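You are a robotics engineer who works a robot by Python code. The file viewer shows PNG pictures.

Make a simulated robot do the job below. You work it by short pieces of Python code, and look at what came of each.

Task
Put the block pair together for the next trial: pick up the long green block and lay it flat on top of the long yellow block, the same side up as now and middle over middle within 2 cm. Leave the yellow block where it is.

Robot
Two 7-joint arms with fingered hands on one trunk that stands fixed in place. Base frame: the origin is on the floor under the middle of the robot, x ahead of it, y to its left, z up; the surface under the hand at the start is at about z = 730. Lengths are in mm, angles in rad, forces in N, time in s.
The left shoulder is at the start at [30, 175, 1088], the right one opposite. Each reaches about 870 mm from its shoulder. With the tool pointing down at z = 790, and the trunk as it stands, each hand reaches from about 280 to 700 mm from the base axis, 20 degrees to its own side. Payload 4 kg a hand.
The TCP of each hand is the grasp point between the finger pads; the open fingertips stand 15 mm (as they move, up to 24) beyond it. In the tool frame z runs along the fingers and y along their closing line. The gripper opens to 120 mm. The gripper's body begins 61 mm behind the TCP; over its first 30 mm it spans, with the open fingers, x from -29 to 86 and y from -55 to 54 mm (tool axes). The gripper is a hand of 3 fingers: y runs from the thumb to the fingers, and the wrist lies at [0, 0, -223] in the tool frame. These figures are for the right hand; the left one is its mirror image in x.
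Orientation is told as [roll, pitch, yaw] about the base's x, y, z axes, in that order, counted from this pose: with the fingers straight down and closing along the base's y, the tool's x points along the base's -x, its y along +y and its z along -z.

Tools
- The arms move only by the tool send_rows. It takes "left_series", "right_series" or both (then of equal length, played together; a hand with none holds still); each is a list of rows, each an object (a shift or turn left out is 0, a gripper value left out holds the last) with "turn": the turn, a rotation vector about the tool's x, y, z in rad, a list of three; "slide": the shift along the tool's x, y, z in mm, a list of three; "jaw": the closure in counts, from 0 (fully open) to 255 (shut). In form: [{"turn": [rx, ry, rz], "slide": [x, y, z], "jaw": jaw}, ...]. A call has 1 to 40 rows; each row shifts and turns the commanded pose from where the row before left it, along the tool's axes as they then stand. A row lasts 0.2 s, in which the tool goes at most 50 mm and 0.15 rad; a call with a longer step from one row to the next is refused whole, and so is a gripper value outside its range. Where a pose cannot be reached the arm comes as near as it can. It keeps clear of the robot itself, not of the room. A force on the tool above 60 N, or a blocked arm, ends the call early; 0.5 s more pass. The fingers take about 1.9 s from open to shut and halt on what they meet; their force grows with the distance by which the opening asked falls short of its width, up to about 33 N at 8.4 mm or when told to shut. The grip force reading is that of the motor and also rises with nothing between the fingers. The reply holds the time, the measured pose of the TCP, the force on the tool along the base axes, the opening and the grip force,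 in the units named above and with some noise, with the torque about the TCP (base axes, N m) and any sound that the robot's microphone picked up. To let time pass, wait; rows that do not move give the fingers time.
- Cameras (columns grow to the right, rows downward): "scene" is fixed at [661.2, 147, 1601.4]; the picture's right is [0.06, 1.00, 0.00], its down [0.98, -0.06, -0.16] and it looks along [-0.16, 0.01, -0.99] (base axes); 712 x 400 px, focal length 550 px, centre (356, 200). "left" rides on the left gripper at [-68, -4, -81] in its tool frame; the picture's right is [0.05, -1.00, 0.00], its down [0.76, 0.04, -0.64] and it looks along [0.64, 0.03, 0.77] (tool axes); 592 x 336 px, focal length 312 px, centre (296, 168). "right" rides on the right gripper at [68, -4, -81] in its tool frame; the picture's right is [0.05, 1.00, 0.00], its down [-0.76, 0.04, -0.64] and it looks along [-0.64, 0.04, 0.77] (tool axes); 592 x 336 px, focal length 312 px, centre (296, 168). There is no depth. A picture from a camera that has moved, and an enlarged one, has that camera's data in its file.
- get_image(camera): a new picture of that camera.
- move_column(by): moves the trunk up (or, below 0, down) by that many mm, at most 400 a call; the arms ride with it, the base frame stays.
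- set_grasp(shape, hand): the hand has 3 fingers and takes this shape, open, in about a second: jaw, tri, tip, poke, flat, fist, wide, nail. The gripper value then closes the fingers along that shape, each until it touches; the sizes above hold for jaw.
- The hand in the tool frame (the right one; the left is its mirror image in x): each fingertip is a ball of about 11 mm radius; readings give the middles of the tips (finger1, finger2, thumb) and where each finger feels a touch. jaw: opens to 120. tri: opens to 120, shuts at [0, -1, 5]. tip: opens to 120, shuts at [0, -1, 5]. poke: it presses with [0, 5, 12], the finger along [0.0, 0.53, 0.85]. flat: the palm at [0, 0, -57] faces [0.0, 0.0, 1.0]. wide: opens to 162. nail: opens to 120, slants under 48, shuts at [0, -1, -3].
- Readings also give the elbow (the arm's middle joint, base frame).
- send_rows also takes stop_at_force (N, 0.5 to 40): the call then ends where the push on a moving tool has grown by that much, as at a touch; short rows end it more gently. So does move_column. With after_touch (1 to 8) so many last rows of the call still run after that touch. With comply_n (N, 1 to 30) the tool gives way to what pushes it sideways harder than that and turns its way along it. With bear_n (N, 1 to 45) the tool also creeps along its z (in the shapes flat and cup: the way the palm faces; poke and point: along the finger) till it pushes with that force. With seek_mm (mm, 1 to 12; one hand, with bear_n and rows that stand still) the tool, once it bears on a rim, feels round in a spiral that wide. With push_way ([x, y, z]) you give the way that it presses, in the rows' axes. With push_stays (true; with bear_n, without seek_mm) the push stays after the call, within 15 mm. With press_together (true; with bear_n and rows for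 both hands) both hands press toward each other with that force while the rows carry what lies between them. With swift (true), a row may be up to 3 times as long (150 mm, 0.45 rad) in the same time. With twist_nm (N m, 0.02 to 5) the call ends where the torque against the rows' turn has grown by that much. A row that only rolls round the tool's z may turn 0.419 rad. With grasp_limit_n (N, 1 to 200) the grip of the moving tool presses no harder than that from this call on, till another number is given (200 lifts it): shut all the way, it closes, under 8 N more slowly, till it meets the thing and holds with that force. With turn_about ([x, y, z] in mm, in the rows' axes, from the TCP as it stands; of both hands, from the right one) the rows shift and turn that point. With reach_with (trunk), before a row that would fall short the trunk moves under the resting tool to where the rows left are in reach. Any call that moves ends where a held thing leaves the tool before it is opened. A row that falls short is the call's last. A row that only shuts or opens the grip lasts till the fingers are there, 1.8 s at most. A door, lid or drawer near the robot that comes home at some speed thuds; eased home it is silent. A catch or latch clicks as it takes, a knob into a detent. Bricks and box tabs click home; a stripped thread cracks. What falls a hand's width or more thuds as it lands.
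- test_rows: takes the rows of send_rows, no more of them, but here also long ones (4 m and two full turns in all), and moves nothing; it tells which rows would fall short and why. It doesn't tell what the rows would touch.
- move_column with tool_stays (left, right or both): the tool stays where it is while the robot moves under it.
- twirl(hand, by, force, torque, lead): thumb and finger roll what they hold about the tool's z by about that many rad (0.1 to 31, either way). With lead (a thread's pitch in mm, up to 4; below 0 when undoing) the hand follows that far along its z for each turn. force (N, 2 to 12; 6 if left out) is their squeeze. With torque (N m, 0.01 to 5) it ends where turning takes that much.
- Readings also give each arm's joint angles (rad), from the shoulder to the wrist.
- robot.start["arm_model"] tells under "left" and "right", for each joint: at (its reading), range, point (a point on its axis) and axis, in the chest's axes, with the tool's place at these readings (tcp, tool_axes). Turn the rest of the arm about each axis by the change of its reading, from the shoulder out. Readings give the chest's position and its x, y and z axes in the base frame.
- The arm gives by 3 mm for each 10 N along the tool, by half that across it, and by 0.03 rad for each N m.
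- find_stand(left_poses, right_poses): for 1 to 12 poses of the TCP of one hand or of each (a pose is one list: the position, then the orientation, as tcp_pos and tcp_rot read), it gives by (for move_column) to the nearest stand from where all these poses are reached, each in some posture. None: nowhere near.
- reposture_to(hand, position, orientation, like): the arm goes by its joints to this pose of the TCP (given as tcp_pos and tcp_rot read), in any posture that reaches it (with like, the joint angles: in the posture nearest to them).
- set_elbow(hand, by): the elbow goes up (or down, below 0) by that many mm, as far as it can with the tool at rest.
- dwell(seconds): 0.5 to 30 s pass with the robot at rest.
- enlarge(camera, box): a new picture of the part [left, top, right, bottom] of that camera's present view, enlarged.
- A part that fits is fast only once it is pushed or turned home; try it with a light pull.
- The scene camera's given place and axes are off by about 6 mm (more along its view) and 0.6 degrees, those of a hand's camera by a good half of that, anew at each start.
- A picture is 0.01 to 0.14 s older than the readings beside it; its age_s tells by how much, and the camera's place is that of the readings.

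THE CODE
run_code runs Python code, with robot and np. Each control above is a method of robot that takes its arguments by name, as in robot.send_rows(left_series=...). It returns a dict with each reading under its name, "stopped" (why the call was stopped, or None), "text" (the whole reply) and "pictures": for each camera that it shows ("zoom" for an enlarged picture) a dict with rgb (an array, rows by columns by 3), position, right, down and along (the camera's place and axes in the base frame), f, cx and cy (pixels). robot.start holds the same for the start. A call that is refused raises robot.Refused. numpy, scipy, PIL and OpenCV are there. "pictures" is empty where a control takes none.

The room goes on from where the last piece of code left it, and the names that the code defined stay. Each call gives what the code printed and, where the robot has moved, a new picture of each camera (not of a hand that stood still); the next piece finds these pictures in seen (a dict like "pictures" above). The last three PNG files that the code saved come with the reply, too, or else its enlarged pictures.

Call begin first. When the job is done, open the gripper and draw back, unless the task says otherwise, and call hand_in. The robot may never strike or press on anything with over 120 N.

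Request:
begin()

```text
The code runs in /workdir/runs/start0.
clock: 0.0
left_tcp_pos: [446.0, 330.9, 1032.5]
left_tcp_rot: [-0.001, 0.001, -0.002]
left_contact_force: [0.2, -0.1, -0.3]
left_ft_torque: [0.0, 0.04, 0.03]
left_finger_gap: 119.8
left_grip_force: 0.0
left_shape: jaw
left_fingertips: [[-15.2, 71.5, 4.8], [15.0, 71.1, 5.1], [0.3, -71.7, 3.5]]
left_joint angles: [0.166, 0.295, -0.056, 1.712, -0.37, 1.086, 1.52]
left_elbow: [159.5, 304.6, 1370.3]
right_tcp_pos: [512.6, -60.2, 949.5]
right_tcp_rot: [0.0, -0.001, 0.0]
right_contact_force: [-0.6, -0.6, -0.6]
right_ft_torque: [-0.01, 0.0, 0.03]
right_finger_gap: 119.9
right_grip_force: 0.2
right_shape: jaw
right_fingertips: [[15.3, 70.0, 4.8], [-15.2, 70.1, 4.7], [0.5, -72.0, 2.8]]
right_joint angles: [-0.113, 0.754, 0.237, 1.576, -0.592, 1.023, -0.909]
right_elbow: [283.4, -213.1, 1305.5]
trunk travel left (down, up): [-150.0, 390.0]
chest position: [-1.1, 0.8, 1089.0]
chest axes: [[1.0, 0.0004, -0.0004], [-0.0004, 1.0, 0.0], [0.0004, 0.0, 1.0]]
at 0 s; pictures: scene, right, left
```

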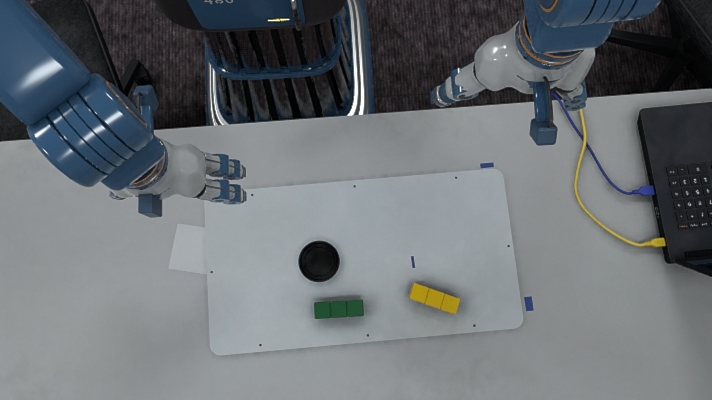

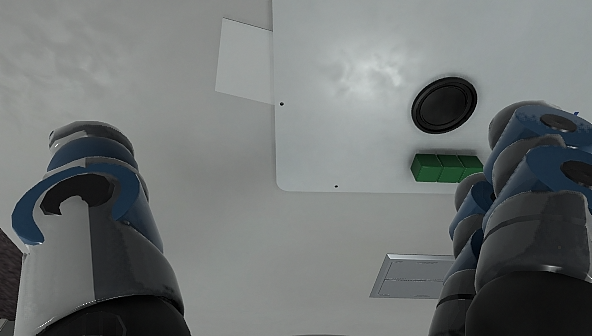

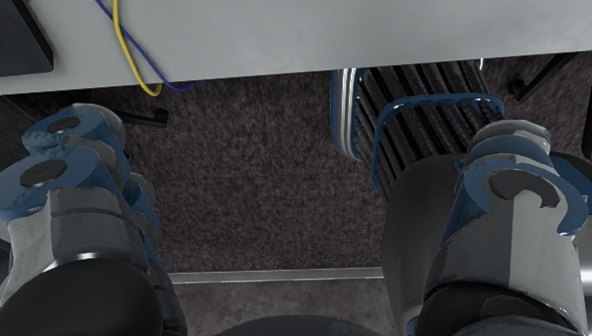

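```python
import json
print({k:(v if k not in('pictures','arm_model','text') else '') for k,v in robot.start.items()})
print(robot.start['arm_model'])
for k,p in robot.start['pictures'].items():
    print(k,{a:b for a,b in p.items() if a!='rgb'})
r=robot.enlarge(camera='scene',box=[280,220,480,340])
z=r['pictures']['zoom']; print({a:b for a,b in z.items() if a!='rgb'}, z['rgb'].shape)
```

```text
{'stopped': None, 'text': '', 'clock': 0.0, 'left_tcp_pos': [446.0, 330.9, 1032.5], 'left_tcp_rot': [-0.001, 0.001, -0.002], 'left_contact_force': [0.2, -0.1, -0.3], 'left_ft_torque': [0.0, 0.04, 0.03], 'left_finger_gap': 119.8, 'left_grip_force': 0.0, 'left_shape': 'jaw', 'left_fingertips': [[-15.2, 71.5, 4.8], [15.0, 71.1, 5.1], [0.3, -71.7, 3.5]], 'left_joint angles': [0.166, 0.295, -0.056, 1.712, -0.37, 1.086, 1.52], 'left_elbow': [159.5, 304.6, 1370.3], 'right_tcp_pos': [512.6, -60.2, 949.5], 'right_tcp_rot': [0.0, -0.001, 0.0], 'right_contact_force': [-0.6, -0.6, -0.6], 'right_ft_torque': [-0.01, 0.0, 0.03], 'right_finger_gap': 119.9, 'right_grip_force': 0.2, 'right_shape': 'jaw', 'right_fingertips': [[15.3, 70.0, 4.8], [-15.2, 70.1, 4.7], [0.5, -72.0, 2.8]], 'right_joint angles': [-0.113, 0.754, 0.237, 1.576, -0.592, 1.023, -0.909], 'right_elbow': [283.4, -213.1, 1305.5], 'trunk travel left (down, up)': [-150.0, 390.0], 'chest position': [-1.1, 0.8, 1089.0], 'chest axes': [[1.0, 0.0004, -0.0004], [-0.0004, 1.0, 0.0], [0.0004, 0.0, 1.0]], 'pictures': '', 'arm_model': ''}
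{'left': {'at': [0.16511, 0.29548, -0.05568, 1.71182, -0.36949, 1.08559, 1.51931], 'range': [[-2.25147, 2.25147], [-1.46608, 2.05949], [-2.56563, 2.56563], [0.03491, 2.56563], [-2.86234, 2.86234], [-2.00713, 2.00713], [-3.00197, 3.00197]], 'point': [[29.6, 120.1, -150.1], [29.6, 175.0, 0.2], [58.2, 212.2, 88.3], [158.7, 302.7, 281.4], [260.5, 321.0, 265.3], [445.0, 330.6, 167.9], [445.1, 330.6, 97.9]], 'axis': [[-0.0004, 0.3429, 0.9394], [-0.1642, 0.9266, -0.3383], [-0.2869, -0.373, -0.8824], [-0.2165, 0.9225, -0.3195], [-0.8836, -0.0459, 0.4661], [-0.0518, 0.9987, 0.0], [-0.0004, -0.0001, 1.0]], 'slides': [False, False, False, False, False, False, False], 'tcp': [445.1, 330.6, -54.6], 'tool_axes': [[-1.0, -0.0004, -0.0004], [-0.0004, 1.0, 0.0001], [0.0004, 0.0001, -1.0]]}, 'right': {'at': [-0.11292, 0.75451, 0.23789, 1.57638, -0.59219, 1.02206, -0.90932], 'range': [[-2.25147, 2.25147], [-1.46608, 2.05949], [-2.56563, 2.56563], [0.03491, 2.56563], [-2.86234, 2.86234], [-2.00713, 2.00713], [-3.00197, 3.00197]], 'point': [[29.6, -120.2, -150.1], [29.6, -175.0, 0.2], [97.5, -192.8, 71.2], [280.3, -215.2, 218.3], [371.2, -170.0, 192.5], [511.8, -60.5, 83.6], [511.9, -60.5, 13.6]], 'axis': [[0.0004, 0.3429, -0.9394], [-0.1129, 0.9334, 0.3407], [0.6803, -0.1773, 0.7112], [-0.2804, 0.8335, 0.476], [0.6734, 0.5243, -0.5213], [-0.6145, 0.7889, -0.0004], [0.0005, -0.0001, -1.0]], 'slides': [False, False, False, False, False, False, False], 'tcp': [511.9, -60.5, -139.0], 'tool_axes': [[-1.0, -0.0003, -0.0005], [-0.0003, 1.0, -0.0001], [0.0005, -0.0001, -1.0]]}}
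scene {'position': array([ 661.2,  147. , 1601.4]), 'right': array([0.0584, 0.9983, 0.    ]), 'down': array([ 0.9848, -0.0576, -0.1638]), 'along': array([-0.1635,  0.0096, -0.9865]), 'f': 549.5, 'cx': 356.0, 'cy': 200.0, 'age_s': 0.11}
right {'position': array([ 445.8,  -63.8, 1028.4]), 'right': array([-5.570e-02,  9.985e-01, -1.000e-04]), 'down': array([0.7639, 0.0427, 0.644 ]), 'along': array([ 0.643 ,  0.0357, -0.7651]), 'f': 312.2, 'cx': 296.0, 'cy': 168.0, 'age_s': 0.097}
left {'position': array([ 513.7,  327.2, 1112.8]), 'right': array([-5.440e-02, -9.985e-01, -3.000e-04]), 'down': array([-0.7645,  0.0415,  0.6433]), 'along': array([-0.6424,  0.0352, -0.7656]), 'f': 312.2, 'cx': 296.0, 'cy': 168.0, 'age_s': 0.08}
{'position': array([ 661.2,  147. , 1601.4]), 'right': array([0.0584, 0.9983, 0.    ]), 'down': array([ 0.9848, -0.0576, -0.1638]), 'along': array([-0.1635,  0.0096, -0.9865]), 'f': 1831.7, 'cx': 276.0, 'cy': -66.7, 'age_s': 0.11} (400, 712, 3)
at 0 s; pictures: 002_zoom.png
```

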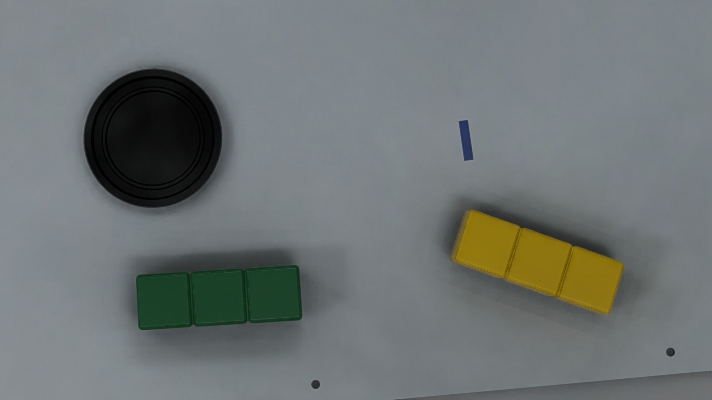

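```python
def ray(p,u,v):
    d=p['along']+p['right']*(u-p['cx'])/p['f']+p['down']*(v-p['cy'])/p['f']
    return d/np.linalg.norm(d)
def bp(p,u,v,z):
    d=ray(p,u,v); o=np.array(p['position']); return o+d*(z-o[2])/d[2]
def proj(p,X):
    d=np.array(X)-p['position']; return (p['cx']+p['f']*d@p['right']/(d@p['along']), p['cy']+p['f']*d@p['down']/(d@p['along']))
def tri(obs):
    A=np.zeros((3,3));b=np.zeros(3)
    for p,u,v in obs:
        d=ray(p,u,v);M=np.eye(3)-np.outer(d,d);A+=M;b+=M@p['position']
    X=np.linalg.solve(A,b)
    return X,[round(float(np.linalg.norm(np.cross(X-p['position'],ray(p,u,v)))),1) for p,u,v in obs]
np.set_printoptions(precision=3,suppress=True)
z0=z
for nm,pts in dict(g=[(137,275),(299,265),(302,319),(139,330)],y=[(468,209),(624,262),(609,314),(453,261)],d=[(153,138),(84,138),(222,138)]).items():
    print(nm,[bp(z0,*q,757).round(1).tolist() for q in pts])
r=robot.enlarge(camera='right',box=[380,60,520,210])
z1=r['pictures']['zoom']; print({a:b for a,b in z1.items() if a!='rgb'}, z1['rgb'].shape)
S=robot.start['pictures']
print(tri([(S['scene'],260.5,345),(S['right'],336,186)]))
print(tri([(S['scene'],212,272),(S['right'],282,104)]))
```

```text
g [[674.3, 83.2, 757.0], [674.1, 156.7, 757.0], [698.2, 156.6, 757.0], [698.7, 82.9, 757.0]]
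y [[653.6, 235.2, 757.0], [681.4, 304.0, 757.0], [704.1, 295.2, 757.0], [676.4, 226.6, 757.0]]
d [[613.0, 93.3, 757.0], [611.1, 61.7, 757.0], [614.8, 124.9, 757.0]]
{'position': array([ 445.8,  -63.8, 1028.4]), 'right': array([-0.056,  0.999, -0.   ]), 'down': array([0.764, 0.043, 0.644]), 'along': array([ 0.643,  0.036, -0.765]), 'f': 699.2, 'cx': -49.0, 'cy': 241.9, 'age_s': 0.097} (336, 592, 3)
(array([731.913,   0.199, 725.86 ]), [6.0, 6.0])
(array([615.882, -74.686, 720.922]), [5.2, 5.2])
at 0 s; pictures: 003_zoom.png
```

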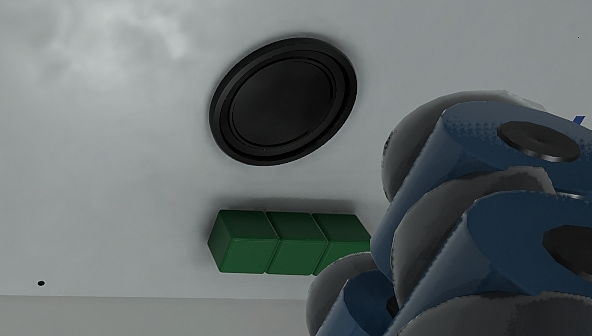

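```python
from scipy.spatial.transform import Rotation as Rot
R0=np.diag([-1.,1,-1])
def Rof(rpy): return Rot.from_euler('xyz',rpy).as_matrix()@R0
for poses in ([[686,120,745,0,0,-1.57],[686,120,850,0,0,-1.57],[679,265,770,0,0,-1.955],[679,265,850,0,0,-1.955]],
              [[686,120,745,0,0,-1.57]],[[679,265,770,0,0,-1.955]],[[679,265,820,0,0,-1.955]]):
    try:
        r=robot.find_stand(left_poses=poses); print(r['text'])
    except Exception as e: print(e)
```

```text
by: None
by: None
by: None
by: None
at 0 s; pictures: scene
```

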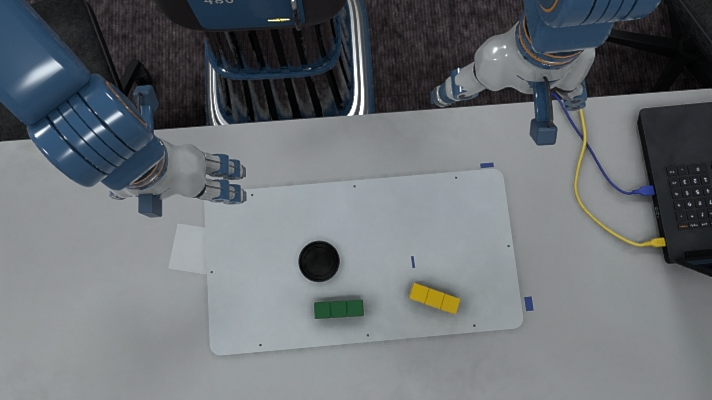

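```python
def rpy(R): return Rot.from_matrix(R@R0.T).as_euler('xyz').tolist()
def Rg(tilt,dyaw=0,base=-90):
    return Rot.from_euler('z',dyaw,degrees=True).as_matrix()@Rot.from_euler('y',-tilt,degrees=True).as_matrix()@Rot.from_euler('z',base,degrees=True).as_matrix()@R0
for t in (4,6,8,10,12,15,20):
    poses=[[690,120,745]+rpy(Rg(t)),[686,120,820]+rpy(Rg(t)),[684,265,770]+rpy(Rg(t,-22)),[679,265,820]+rpy(Rg(t,-22))]
    r=robot.find_stand(left_poses=poses); print(t,r['text'])
```

```text
4 by: None
6 by: None
8 by: None
10 by: None
12 by: None
15 by: -100.0
20 by: -100.0
at 0 s; pictures: scene
```

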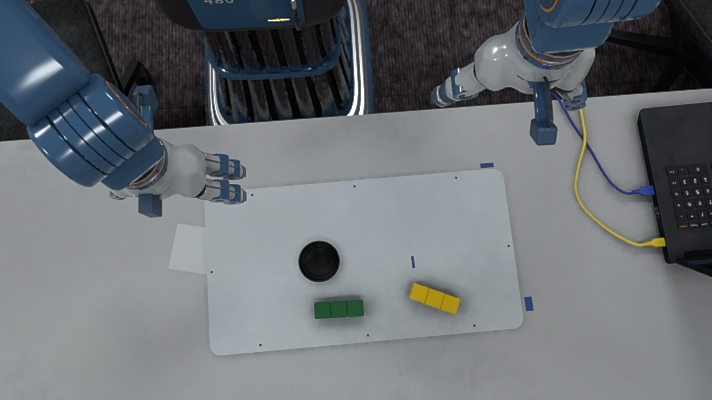

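```python
from scipy.optimize import least_squares
AM=robot.start['arm_model']
def fk(q,side='left',chest=np.array([-1.1,.8,1089.])):
    m=AM[side];R=np.eye(3);t=np.zeros(3);pts=[]
    for i in range(7):
        a=np.array(m['axis'][i]);p=np.array(m['point'][i]);pts.append(R@p+t+chest)
        Ri=Rot.from_rotvec(a/np.linalg.norm(a)*(q[i]-m['at'][i])).as_matrix()
        t=t+R@(p-Ri@p);R=R@Ri
    return R@np.array(m['tcp'])+t+chest,R@np.array(m['tool_axes']).T,pts
def ik(P,R,q0,side='left',dz=0):
    lo,hi=np.array(AM[side]['range']).T
    ch=np.array([-1.1,.8,1089.+dz])
    def f(q):
        p,r,_=fk(q,side,ch);return np.r_[p-P,200*Rot.from_matrix(r@R.T).as_rotvec(),0.3*(q-q0)]
    s=least_squares(f,np.clip(q0,lo+.03,hi-.03),bounds=(lo+.02,hi-.02));return s.x,np.linalg.norm(s.fun[:6])
q0=np.array(AM['left']['at'])
for dz in(-100,-150):
  for t in (0,4,6,8,10,12,15,20):
    for P,d in(([686,120,745],0),([679,265,770],-22),([679,265,820],-22)):
        q,e=ik(np.array(P),Rg(t,d),q0,dz=dz);print(dz,t,P,q.round(2),round(e,1))
```

```text
-100 0 [686, 120, 745] [-0.05  1.53  0.18  0.22 -0.53  1.4   0.14] 10.8
-100 0 [679, 265, 770] [ 0.14  1.41  0.16  0.22 -0.51  1.44 -0.46] 8.4
-100 0 [679, 265, 820] [ 0.12  1.34  0.15  0.22 -0.5   1.51 -0.46] 9.8
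-100 4 [686, 120, 745] [-0.06  1.52  0.06  0.23 -0.43  1.36  0.14] 0.5
-100 4 [679, 265, 770] [ 0.16  1.36  0.13  0.33 -0.45  1.36 -0.46] 0.0
-100 4 [679, 265, 820] [ 0.12  1.34  0.11  0.23 -0.42  1.48 -0.48] 0.8
-100 6 [686, 120, 745] [-0.04  1.39  0.12  0.52 -0.51  1.19  0.22] 0.0
-100 6 [679, 265, 770] [ 0.19  1.26  0.2   0.53 -0.51  1.24 -0.41] 0.0
-100 6 [679, 265, 820] [ 0.16  1.21  0.19  0.48 -0.48  1.34 -0.42] 0.0
-100 8 [686, 120, 745] [-0.03  1.33  0.14  0.65 -0.56  1.1   0.27] 0.0
-100 8 [679, 265, 770] [ 0.22  1.21  0.23  0.64 -0.54  1.16 -0.38] 0.0
-100 8 [679, 265, 820] [ 0.19  1.15  0.23  0.61 -0.51  1.25 -0.39] 0.0
-100 10 [686, 120, 745] [-0.02  1.28  0.15  0.75 -0.6   1.02  0.31] 0.0
-100 10 [679, 265, 770] [ 0.25  1.17  0.27  0.73 -0.56  1.09 -0.36] 0.0
-100 10 [679, 265, 820] [ 0.22  1.11  0.26  0.71 -0.54  1.18 -0.37] 0.0
-100 12 [686, 120, 745] [-0.01  1.25  0.16  0.83 -0.63  0.95  0.35] 0.0
-100 12 [679, 265, 770] [ 0.27  1.14  0.29  0.81 -0.58  1.03 -0.34] 0.0
-100 12 [679, 265, 820] [ 0.24  1.07  0.29  0.79 -0.55  1.12 -0.35] 0.0
-100 15 [686, 120, 745] [ 0.    1.2   0.16  0.94 -0.69  0.86  0.42] 0.0
-100 15 [679, 265, 770] [ 0.31  1.1   0.33  0.9  -0.61  0.94 -0.31] 0.0
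-100 15 [679, 265, 820] [ 0.28  1.03  0.33  0.89 -0.57  1.02 -0.32] 0.0
-100 20 [686, 120, 745] [ 0.    1.14  0.15  1.09 -0.78  0.7   0.53] 0.0
-100 20 [679, 265, 770] [ 0.38  1.05  0.39  1.04 -0.66  0.81 -0.28] 0.0
-100 20 [679, 265, 820] [ 0.35  0.98  0.39  1.03 -0.61  0.89 -0.29] 0.0
-150 0 [686, 120, 745] [-0.08  1.45  0.17  0.22 -0.53  1.47  0.14] 11.0
-150 0 [679, 265, 770] [ 0.12  1.34  0.15  0.22 -0.5   1.51 -0.46] 9.8
-150 0 [679, 265, 820] [ 0.1   1.27  0.22  0.22 -0.56  1.58 -0.46] 13.8
-150 4 [686, 120, 745] [-0.09  1.45  0.07  0.23 -0.42  1.43  0.14] 0.6
-150 4 [679, 265, 770] [ 0.12  1.34  0.11  0.23 -0.42  1.48 -0.48] 0.8
-150 4 [679, 265, 820] [ 0.11  1.27  0.2   0.22 -0.51  1.55 -0.47] 4.9
-150 6 [686, 120, 745] [-0.07  1.32  0.12  0.51 -0.5   1.27  0.22] 0.0
-150 6 [679, 265, 770] [ 0.16  1.21  0.19  0.48 -0.48  1.34 -0.42] 0.0
-150 6 [679, 265, 820] [ 0.1   1.26  0.11  0.23 -0.41  1.53 -0.48] 0.4
-150 8 [686, 120, 745] [-0.05  1.25  0.15  0.65 -0.54  1.18  0.26] 0.0
-150 8 [679, 265, 770] [ 0.19  1.15  0.23  0.61 -0.51  1.25 -0.39] 0.0
-150 8 [679, 265, 820] [ 0.14  1.13  0.2   0.5  -0.47  1.38 -0.42] 0.0
-150 10 [686, 120, 745] [-0.04  1.21  0.16  0.75 -0.58  1.1   0.3 ] 0.0
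-150 10 [679, 265, 770] [ 0.22  1.11  0.26  0.71 -0.54  1.18 -0.37] 0.0
-150 10 [679, 265, 820] [ 0.17  1.07  0.24  0.62 -0.5   1.29 -0.39] 0.0
-150 12 [686, 120, 745] [-0.03  1.17  0.17  0.84 -0.61  1.03  0.34] 0.0
-150 12 [679, 265, 770] [ 0.24  1.07  0.29  0.79 -0.55  1.12 -0.35] 0.0
-150 12 [679, 265, 820] [ 0.2   1.03  0.28  0.72 -0.52  1.22 -0.37] 0.0
-150 15 [686, 120, 745] [-0.02  1.12  0.17  0.94 -0.66  0.93  0.4 ] 0.0
-150 15 [679, 265, 770] [ 0.28  1.03  0.33  0.89 -0.57  1.02 -0.32] 0.0
-150 15 [679, 265, 820] [ 0.24  0.98  0.32  0.83 -0.54  1.13 -0.34] 0.0
-150 20 [686, 120, 745] [-0.01  1.06  0.17  1.09 -0.75  0.78  0.5 ] 0.0
-150 20 [679, 265, 770] [ 0.35  0.98  0.39  1.03 -0.61  0.89 -0.29] 0.0
-150 20 [679, 265, 820] [ 0.31  0.92  0.38  0.98 -0.57  0.98 -0.32] 0.0
at 0 s; pictures: none, as the robot has not moved
```

```python
last={}
def upd(r):
    last.update({k:v for k,v in r.items() if k not in('pictures',)}); return r
upd(robot.start)
def pose(side='left'): return np.array(last[side+'_tcp_pos']),Rof(last[side+'_tcp_rot'])
def mkrows(P0,Ra,P1,Rb,step=30,astep=0.1,jaw=None,n=None):
    rv=Rot.from_matrix(Ra.T@Rb).as_rotvec()
    if n is None: n=int(max(1,np.ceil(np.linalg.norm(P1-P0)/step),np.ceil(np.linalg.norm(rv)/astep)))
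    rows=[];R=Ra.copy()
    for i in range(n):
        row={'slide':(R.T@((P1-P0)/n)).tolist(),'turn':(rv/n).tolist()}
        if jaw is not None: row['jaw']=jaw
        rows.append(row);R=R@Rot.from_rotvec(rv/n).as_matrix()
    return rows
def show(side='left'):
    print('stopped',last.get('stopped'),'t',last['clock'])
    for k in('tcp_pos','tcp_rot','contact_force','ft_torque','finger_gap','grip_force','fingertips','joint angles'): print(' ',k,last[side+'_'+k])
def goto(P,R=None,side='left',step=30,astep=0.1,jaw=None,**kw):
    P0,Ra=pose(side)
    if R is None:R=Ra
    rows=mkrows(P0,Ra,np.array(P,float),R,step,astep,jaw)
    r=upd(robot.send_rows(**{side+'_series':rows},**kw)); return r
r=upd(robot.move_column(by=-100,tool_stays='both'));print(r['text'])
P0,Ra=pose()
for t in (6,8,10,12):
    W=[(P0,Ra),(np.array([640,150,900.]),Rg(t)),(np.array([690,120,820.]),Rg(t)),(np.array([690,120,745.]),Rg(t)),(np.array([690,120,810.]),Rg(t)),(np.array([684,265,810.]),Rg(t,-22)),(np.array([684,265,770.]),Rg(t,-22))]
    rows=[]
    for a,b in zip(W,W[1:]): rows+=mkrows(*a,*b,n=1)
    print(t,robot.test_rows(left_series=rows)['text'])
```

```text
clock: 2.2
left_tcp_pos: [446.3, 331.0, 1032.9]
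left_tcp_rot: [-0.001, 0.001, -0.002]
left_contact_force: [-0.1, 0.1, -0.1]
left_ft_torque: [0.02, 0.01, -0.03]
left_finger_gap: 119.8
left_grip_force: 0.0
left_shape: jaw
left_fingertips: [[-15.2, 71.5, 4.8], [15.0, 71.1, 5.1], [0.3, -71.7, 3.5]]
left_joint angles: [0.11, 0.229, -0.024, 1.496, -0.347, 1.381, 1.497]
left_elbow: [140.6, 296.0, 1281.2]
right_tcp_pos: [512.4, -60.4, 950.0]
right_tcp_rot: [0.0, -0.001, 0.0]
right_contact_force: [0.8, 0.6, -0.4]
right_ft_torque: [0.0, -0.03, 0.0]
right_finger_gap: 119.9
right_grip_force: 0.1
right_shape: jaw
right_fingertips: [[15.3, 70.0, 4.8], [-15.2, 70.1, 4.7], [0.5, -72.0, 2.8]]
right_joint angles: [-0.15, 0.642, 0.29, 1.443, -0.52, 1.265, -0.967]
right_elbow: [254.9, -219.0, 1239.7]
trunk travel left (down, up): [-50.0, 490.0]
chest position: [0.6, -0.2, 987.8]
chest axes: [[1.0, 0.0003, -0.0004], [-0.0003, 1.0, 0.0], [0.0004, 0.0, 1.0]]
6 every row is in reach
left fingertips at the last pose, as now bent (base frame): [[744.0, 225.0, 773.0], [755.0, 253.0, 773.0], [618.0, 292.0, 760.0]]
8 every row is in reach
left fingertips at the last pose, as now bent (base frame): [[744.0, 225.0, 775.0], [755.0, 253.0, 776.0], [618.0, 292.0, 757.0]]
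10 every row is in reach
left fingertips at the last pose, as now bent (base frame): [[744.0, 225.0, 778.0], [755.0, 253.0, 778.0], [618.0, 292.0, 755.0]]
12 every row is in reach
left fingertips at the last pose, as now bent (base frame): [[743.0, 225.0, 780.0], [755.0, 253.0, 780.0], [619.0, 291.0, 753.0]]
at 2 s; pictures: scene
```

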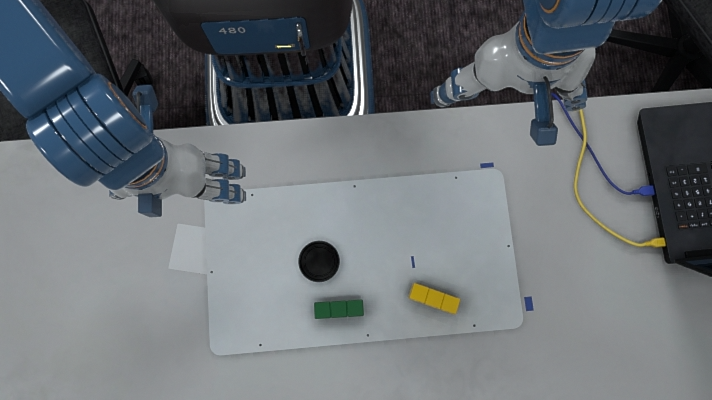

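```python
TILT=7
r=goto([600,200,940],Rg(TILT,30),step=30,astep=0.1);show()
r=goto([672,110,870],Rg(TILT),step=25,astep=0.1);show()
```

```text
stopped None t 4.9
  tcp_pos [600.4, 198.9, 942.8]
  tcp_rot [0.12, 0.0, -1.045]
  contact_force [-0.6, -0.2, -0.1]
  ft_torque [0.0, -0.02, 0.0]
  finger_gap 119.8
  grip_force 0.0
  fingertips [[-15.2, 71.5, 4.8], [15.0, 71.1, 5.1], [0.3, -71.7, 3.5]]
  joint angles [-0.01, 0.723, 0.147, 1.161, -0.546, 1.253, 0.798]
stopped None t 6.7
  tcp_pos [671.5, 111.0, 864.5]
  tcp_rot [0.124, 0.0, -1.572]
  contact_force [0.2, 0.4, 0.5]
  ft_torque [0.0, -0.03, -0.01]
  finger_gap 119.8
  grip_force 0.1
  fingertips [[-15.2, 71.5, 4.8], [15.0, 71.1, 5.1], [0.3, -71.7, 3.5]]
  joint angles [-0.075, 1.127, 0.234, 0.705, -0.602, 1.3, 0.307]
at 7 s; pictures: scene, left
```

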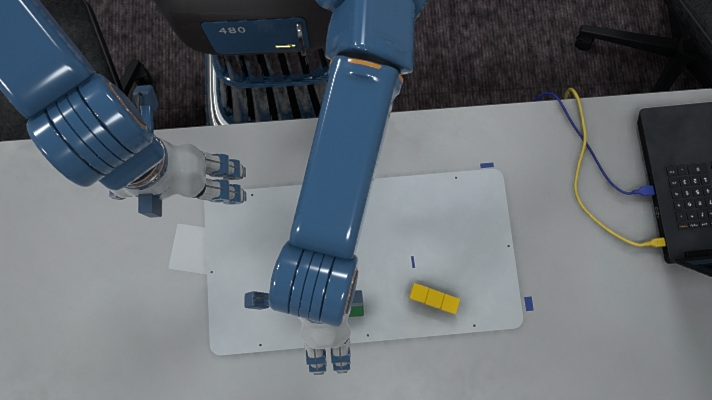

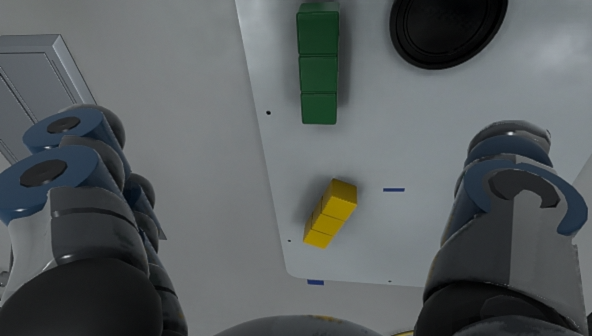

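```python
from PIL import Image
def save(p,name,scale=1,gain=1.0):
    im=Image.fromarray(np.clip(p['rgb'].astype(float)*gain,0,255).astype(np.uint8))
    if scale!=1: im=im.resize((int(im.width*scale),int(im.height*scale)),Image.BICUBIC)
    im.save(name)
def cam(p): return {a:b for a,b in p.items() if a!='rgb'}
r=upd(robot.dwell(seconds=1));show()
A=robot.get_image(camera='left')['pictures']['left'];print(cam(A))
Ag=robot.enlarge(camera='left',box=[200,0,436,134])['pictures']['zoom'];print(cam(Ag))
Ay=robot.enlarge(camera='left',box=[260,170,420,260])['pictures']['zoom'];print(cam(Ay))
save(Ag,'ag.png',2,1.5);save(Ay,'ay.png',2,1.5)
```

```text
stopped None t 7.7
  tcp_pos [671.6, 110.8, 864.0]
  tcp_rot [0.124, 0.0, -1.572]
  contact_force [0.8, -0.3, -0.2]
  ft_torque [0.0, 0.01, -0.02]
  finger_gap 119.8
  grip_force 0.1
  fingertips [[-15.2, 71.5, 4.8], [15.0, 71.1, 5.1], [0.3, -71.7, 3.5]]
  joint angles [-0.075, 1.126, 0.234, 0.709, -0.602, 1.299, 0.309]
{'position': array([657.9,  43.3, 945.3]), 'right': array([-0.991,  0.053, -0.123]), 'down': array([-0.039,  0.763,  0.645]), 'along': array([ 0.128,  0.644, -0.754]), 'f': 312.2, 'cx': 296.0, 'cy': 168.0, 'age_s': 0.101}
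{'position': array([657.9,  43.3, 945.3]), 'right': array([-0.991,  0.053, -0.123]), 'down': array([-0.039,  0.763,  0.645]), 'along': array([ 0.128,  0.644, -0.754]), 'f': 782.7, 'cx': 240.8, 'cy': 421.3, 'age_s': 0.101}
{'position': array([657.9,  43.3, 945.3]), 'right': array([-0.991,  0.053, -0.123]), 'down': array([-0.039,  0.763,  0.645]), 'along': array([ 0.128,  0.644, -0.754]), 'f': 1155.0, 'cx': 133.2, 'cy': -5.9, 'age_s': 0.101}
at 8 s; pictures: scene, ag.png, ay.png
```

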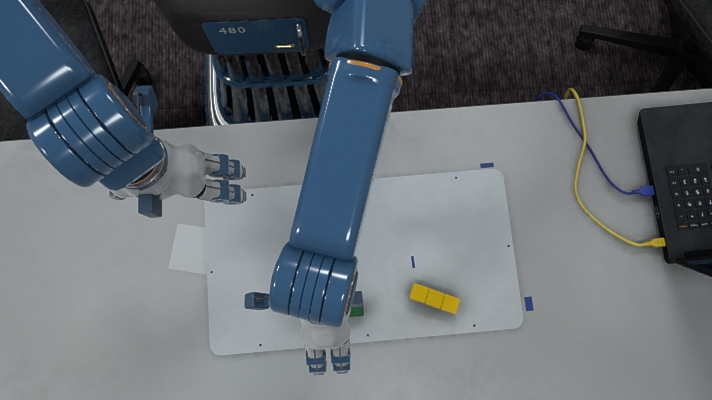

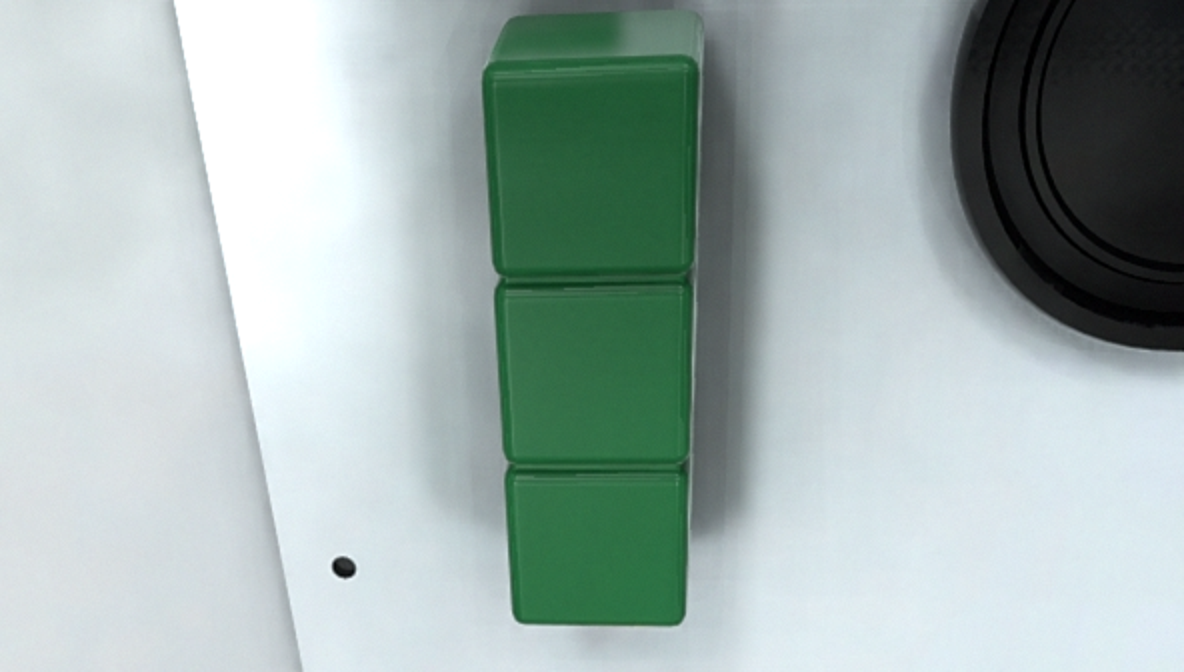

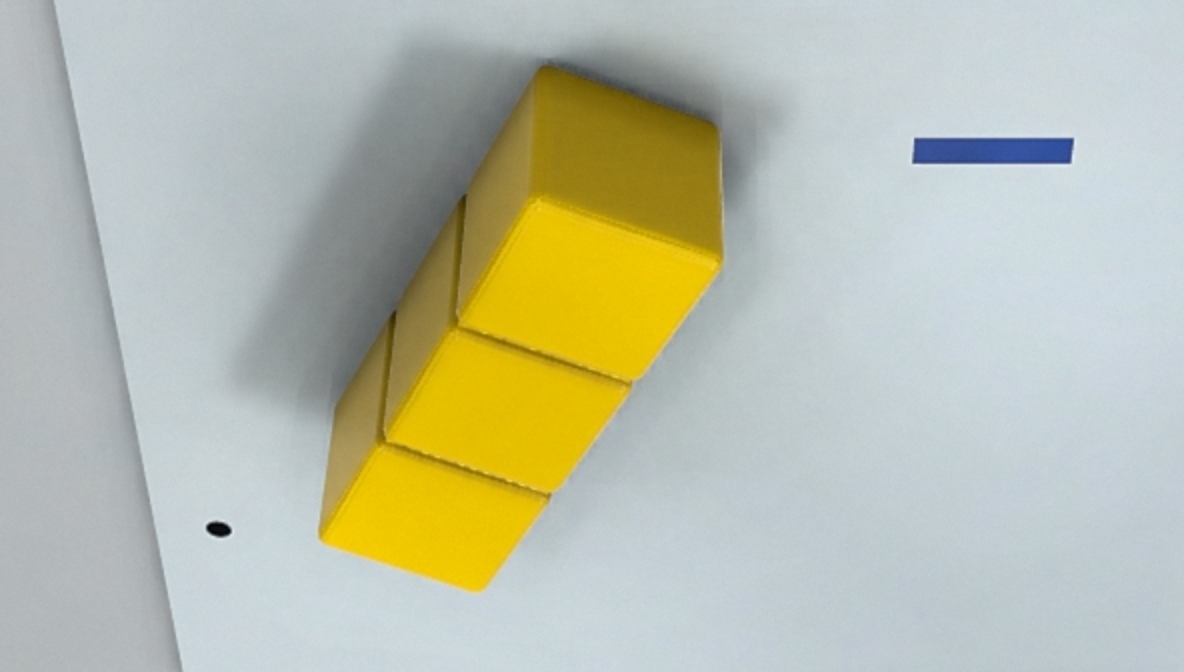

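```python
r=goto([662,235,850],Rg(TILT,-22),step=25,astep=0.08);r=upd(robot.dwell(seconds=0.7));show()
B=robot.get_image(camera='left')['pictures']['left'];print(cam(B))
u,v=proj(B,[680,265,755]);print(u,v)
By=robot.enlarge(camera='left',box=[int(u-140),0,int(u+140),160])['pictures']['zoom'];print(cam(By))
save(By,'by.png',2,1.5)
```

```text
stopped None t 10.1
  tcp_pos [662.1, 235.8, 853.6]
  tcp_rot [0.124, 0.004, -1.949]
  contact_force [0.5, -0.3, -0.4]
  ft_torque [0.02, 0.03, -0.03]
  finger_gap 119.8
  grip_force 0.1
  fingertips [[-15.2, 71.5, 4.8], [15.0, 71.1, 5.1], [0.3, -71.7, 3.5]]
  joint angles [0.175, 1.026, 0.304, 0.812, -0.595, 1.244, -0.257]
{'position': array([625. , 178.5, 932.6]), 'right': array([-0.9  ,  0.418, -0.122]), 'down': array([0.247, 0.722, 0.646]), 'along': array([ 0.358,  0.551, -0.754]), 'f': 312.2, 'cx': 296.0, 'cy': 168.0, 'age_s': 0.111}
308.8831134679646 108.14517200459989
{'position': array([625. , 178.5, 932.6]), 'right': array([-0.9  ,  0.418, -0.122]), 'down': array([0.247, 0.722, 0.646]), 'along': array([ 0.358,  0.551, -0.754]), 'f': 655.5, 'cx': 270.8, 'cy': 352.8, 'age_s': 0.111}
at 10 s; pictures: scene, left, by.png
```

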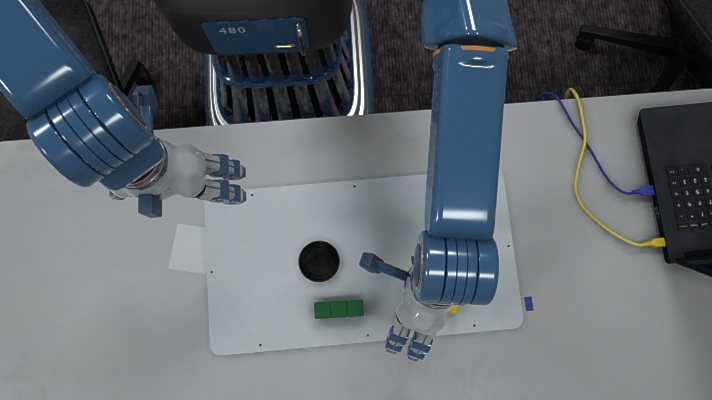

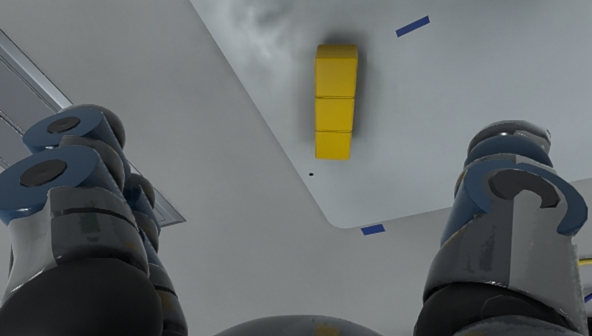

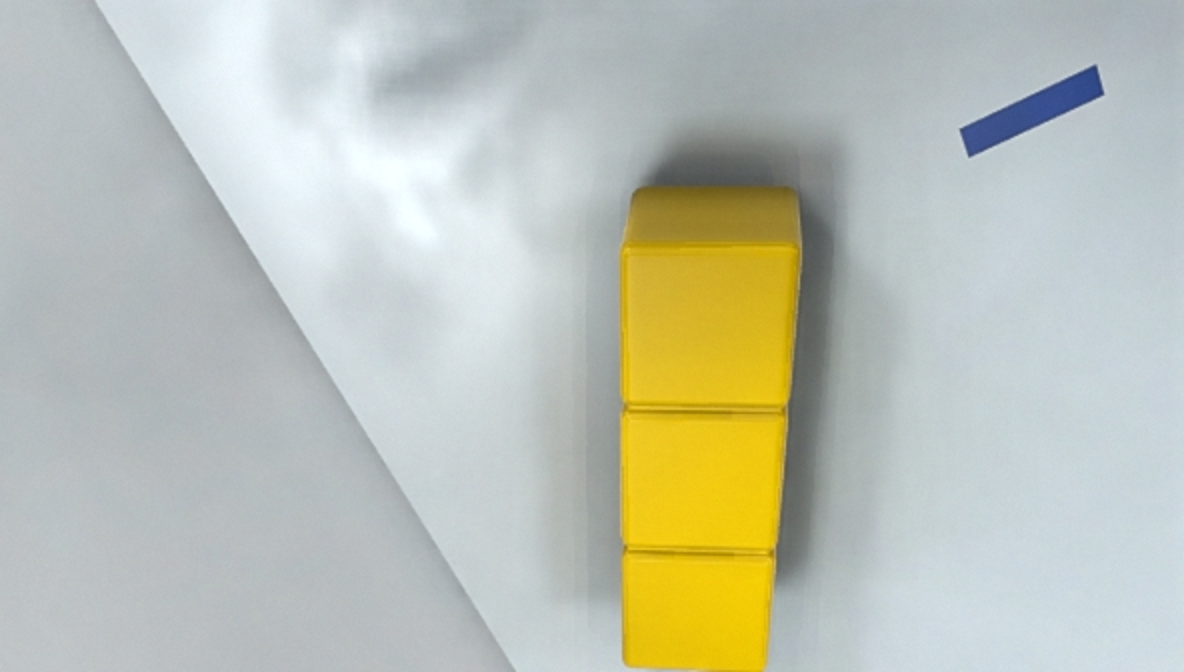

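```python
h=lambda p,u,v:(p,u/2,v/2)
# tape corners
for a,b in [((914,138),(960,129)),((1074,138),(1097,65)),((1072,163),(1104,94)),((912,163),(969,157))]:
    print('tape',tri([h(Ay,*a),h(By,*b)]))
print('hole',tri([h(Ay,218,529),(B,311,174.3)]))
for a,b in [((535,197),(621,243)),((724,258),(803,243)),((457,326),(622,408)),((633,382),(789,408)),((385,442),(622,550)),((552,494),(777,550)),((317,540),(622,670)),((482,595),(768,672))]:
    print('ytop',tri([h(Ay,*a),h(By,*b)]))
for zt in(752,755,758):
    G=[bp(Ag,u/2,v/2,zt) for u,v in[(481,60),(700,53),(686,627),(512,625)]]
    print(zt,np.array(G).round(1).tolist(),np.mean(G,0))
```

```text
tape (array([616.126, 246.426, 731.63 ]), [1.8, 1.8])
tape (array([597.222, 245.404, 731.232]), [1.9, 1.9])
tape (array([596.955, 249.399, 731.547]), [2.0, 2.0])
tape (array([615.861, 250.678, 731.708]), [1.8, 1.8])
hole (array([708.314, 332.892, 734.543]), [1.4, 1.4])
ytop (array([661.89 , 235.118, 756.651]), [1.6, 1.6])
ytop (array([639.648, 244.934, 755.172]), [1.5, 1.5])
ytop (array([670.879, 257.364, 757.501]), [1.7, 1.7])
ytop (array([648.942, 267.059, 756.05 ]), [1.3, 1.3])
ytop (array([680.082, 279.689, 758.303]), [1.8, 1.8])
ytop (array([658.191, 289.274, 756.917]), [1.2, 1.2])
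ytop (array([689.777, 302.658, 757.488]), [1.8, 1.8])
ytop (array([667.058, 311.265, 757.875]), [1.3, 1.3])
752 [[684.5, 90.4, 752.0], [659.6, 90.2, 752.0], [658.9, 166.0, 752.0], [684.0, 166.3, 752.0]] [671.755 128.231 752.   ]
755 [[684.1, 89.6, 755.0], [659.6, 89.5, 755.0], [658.8, 164.1, 755.0], [683.6, 164.4, 755.0]] [671.54  126.913 755.   ]
758 [[683.7, 88.9, 758.0], [659.6, 88.7, 758.0], [658.8, 162.2, 758.0], [683.2, 162.5, 758.0]] [671.325 125.595 758.   ]
at 10 s; pictures: none, as the robot has not moved
```

```python
print([bp(z1,u,v,756.5).round(1) for u,v in[(232,237),(219,272),(280,238),(265,274),(329,240),(313,275)]])
print('dish',[bp(A,u,v,735).round(1) for u,v in[(389,25),(436,69),(508,3),(410,62)]])
r=goto([670,126,820],Rg(TILT),step=25,astep=0.08,jaw=130)
r=upd(robot.dwell(seconds=1));show()
def tips(side='left'):
    P,R=pose(side);return np.array([P+R@np.array(t) for t in last[side+'_fingertips']])
print(tips())
```

```text
[array([663.2,  90.5, 756.5]), array([687.1,  91.2, 756.5]), array([662.4, 114.9, 756.5]), array([687.2, 115.9, 756.5]), array([662.4, 140.2, 756.5]), array([686.5, 141.5, 756.5])]
dish [array([629.1, 103.3, 735. ]), array([594.9, 131.6, 735. ]), array([564.4,  92.6, 735. ]), array([612.4, 126.7, 735. ])]
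stopped None t 12.6
  tcp_pos [669.8, 126.7, 818.9]
  tcp_rot [0.116, 0.001, -1.574]
  contact_force [-0.8, 0.0, -0.2]
  ft_torque [-0.02, 0.03, -0.02]
  finger_gap 59.3
  grip_force 0.1
  fingertips [[-14.4, 40.5, 4.9], [15.4, 40.0, 5.3], [0.5, -40.6, 3.1]]
  joint angles [-0.016, 1.14, 0.239, 0.805, -0.627, 1.194, 0.316]
[[710.549 112.17  818.706]
 [710.194 141.971 818.281]
 [629.833 127.336 811.122]]
at 13 s; pictures: scene, left
```

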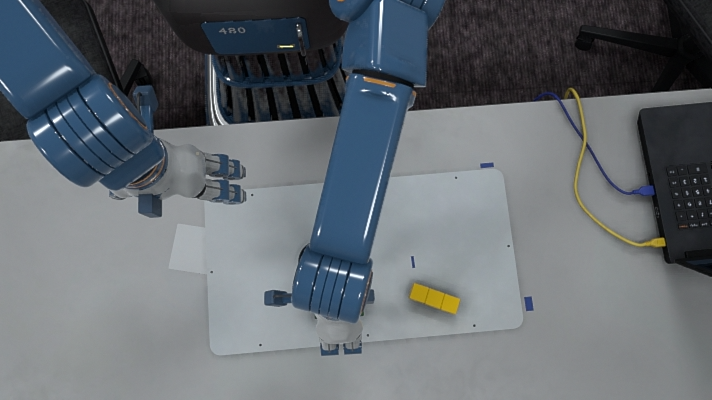

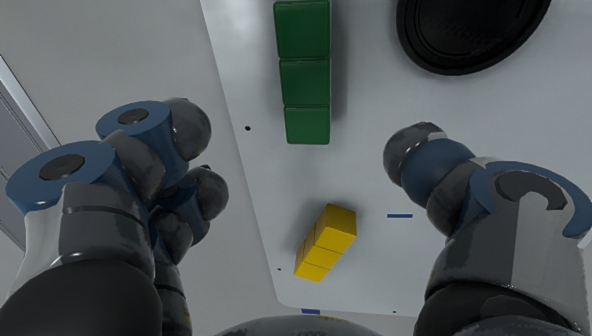

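```python
r=goto([672,127,782],Rg(TILT),step=12,astep=0.08,jaw=158,stop_at_force=6)
r=upd(robot.dwell(seconds=0.7));show();print(tips())
C=robot.get_image(camera='left')['pictures']['left']
from PIL import ImageDraw
def overlay(p,pts,name,scale=2,gain=1.5):
    im=Image.fromarray(np.clip(p['rgb'].astype(float)*gain,0,255).astype(np.uint8)).resize((p['rgb'].shape[1]*scale,p['rgb'].shape[0]*scale),Image.BICUBIC)
    d=ImageDraw.Draw(im)
    for X in pts:
        u,v=proj(p,X);u*=scale;v*=scale;d.ellipse([u-3,v-3,u+3,v+3],fill='red')
    im.save(name)
Gc=[[671.5+a,126.5+b,756.5] for a in(-12.3,12.3) for b in(-37,-12.3,12.3,37)]
overlay(C,list(tips())+Gc,'c.png')
Rr=robot.enlarge(camera='right',box=[370,100,550,240])['pictures']['zoom'];save(Rr,'r.png',2,1.5)
```

```text
stopped None t 15.6
  tcp_pos [673.7, 125.6, 783.7]
  tcp_rot [0.126, 0.0, -1.575]
  contact_force [0.9, 0.2, -0.6]
  ft_torque [0.0, -0.01, 0.01]
  finger_gap 45.0
  grip_force 0.0
  fingertips [[-14.8, 33.5, 4.6], [15.3, 33.0, 4.7], [0.6, -35.4, 4.0]]
  joint angles [-0.002, 1.19, 0.223, 0.812, -0.635, 1.122, 0.325]
[[707.45  110.658 783.346]
 [707.093 140.76  783.184]
 [639.086 126.346 775.283]]
at 16 s; pictures: scene, left, c.png, r.png
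```

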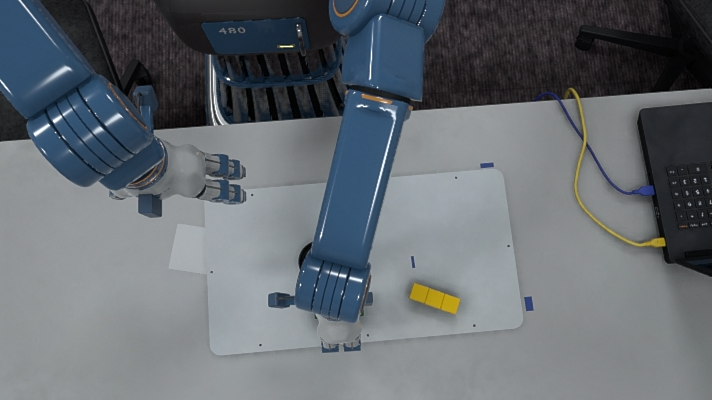

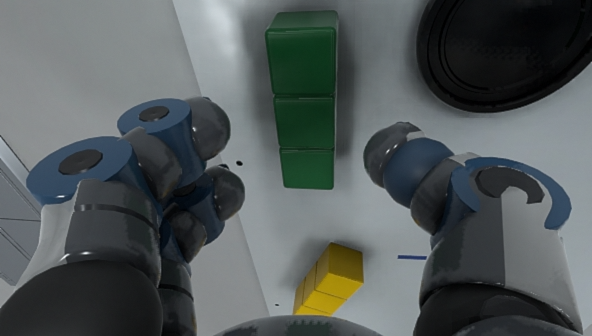

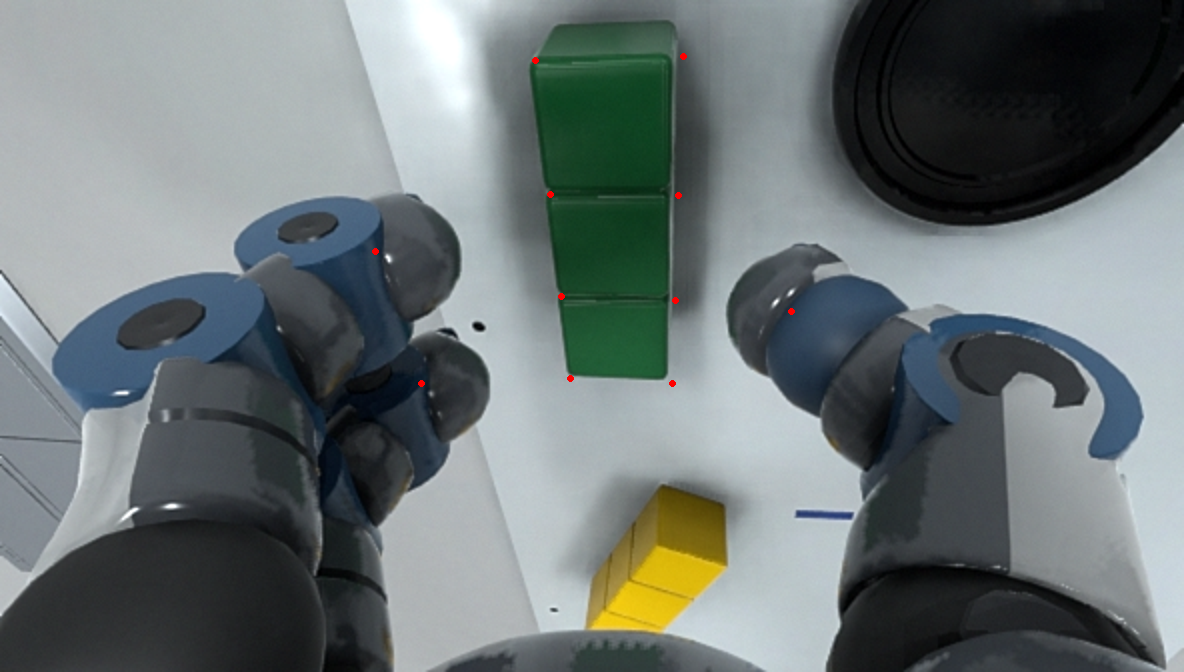

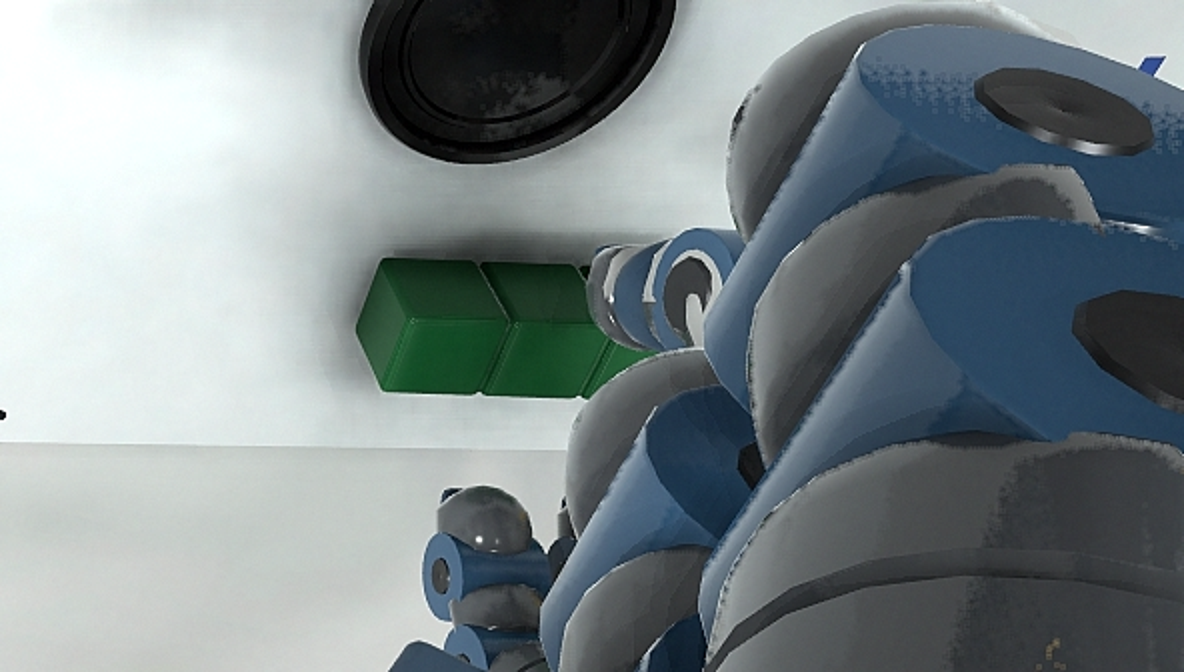

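```python
r=goto([673,127,763],Rg(TILT),step=7,astep=0.08,stop_at_force=5)
r=upd(robot.dwell(seconds=0.5));show();print(tips())
if not r['stopped']:
    r=goto([673,127,753.5],Rg(TILT),step=3,astep=0.08,stop_at_force=4);print(r['text'])
    r=upd(robot.dwell(seconds=0.5));show();print(tips())
```

```text
stopped None t 17.3
  tcp_pos [672.0, 127.7, 763.7]
  tcp_rot [0.116, -0.001, -1.565]
  contact_force [0.1, 0.3, -1.3]
  ft_torque [0.01, 0.0, -0.02]
  finger_gap 44.9
  grip_force 0.1
  fingertips [[-14.8, 33.5, 4.6], [15.3, 33.0, 4.7], [0.6, -35.4, 4.0]]
  joint angles [0.009, 1.222, 0.215, 0.81, -0.634, 1.1, 0.33]
[[705.892 113.096 763.023]
 [705.233 143.192 762.836]
 [637.298 128.091 755.629]]
clock: 18.9
left_tcp_pos: [671.5, 126.1, 754.5]
left_tcp_rot: [0.126, 0.002, -1.574]
left_contact_force: [0.4, -0.3, 0.1]
left_ft_torque: [0.01, 0.01, 0.01]
left_finger_gap: 45.8
left_grip_force: 0.0
left_shape: jaw
left_fingertips: [[-14.8, 33.5, 4.6], [15.3, 33.0, 4.7], [0.6, -35.4, 4.0]]
left_joint angles: [0.012, 1.227, 0.209, 0.822, -0.639, 1.072, 0.328]
left_elbow: [355.1, 200.5, 1063.4]
right_tcp_pos: [512.7, -60.4, 949.4]
right_tcp_rot: [0.0, -0.001, 0.0]
right_contact_force: [-0.4, -0.4, -0.1]
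right_ft_torque: [0.01, 0.02, 0.0]
right_finger_gap: 119.9
right_grip_force: 0.1
right_shape: jaw
right_fingertips: [[15.3, 70.0, 4.8], [-15.2, 70.1, 4.7], [0.5, -72.0, 2.8]]
right_joint angles: [-0.152, 0.644, 0.29, 1.44, -0.52, 1.267, -0.967]
right_elbow: [250.5, -218.8, 1235.5]
left joints allow a turn about the tool's z of: [3.491, -2.967]
trunk travel left (down, up): [-50.0, 490.0]
chest position: [0.1, -0.8, 987.8]
chest axes: [[1.0, 0.0, -0.0005], [0.0, 1.0, 0.0], [0.0005, 0.0, 1.0]]
stopped in row 4 (left hand): the force on the tool changed by as much as was asked; the commanded pose now lies on the row's line, as far along as the tool got
stopped None t 19.4
  tcp_pos [671.5, 126.1, 754.7]
  tcp_rot [0.126, 0.002, -1.574]
  contact_force [0.1, -0.9, 1.0]
  ft_torque [0.02, 0.03, -0.03]
  finger_gap 46.0
  grip_force 0.1
  fingertips [[-14.8, 33.5, 4.6], [15.3, 33.0, 4.7], [0.6, -35.4, 4.0]]
  joint angles [0.012, 1.227, 0.209, 0.824, -0.639, 1.072, 0.33]
[[705.265 111.192 754.317]
 [704.878 141.294 754.215]
 [636.885 126.828 746.284]]
at 19 s; pictures: scene, left
```

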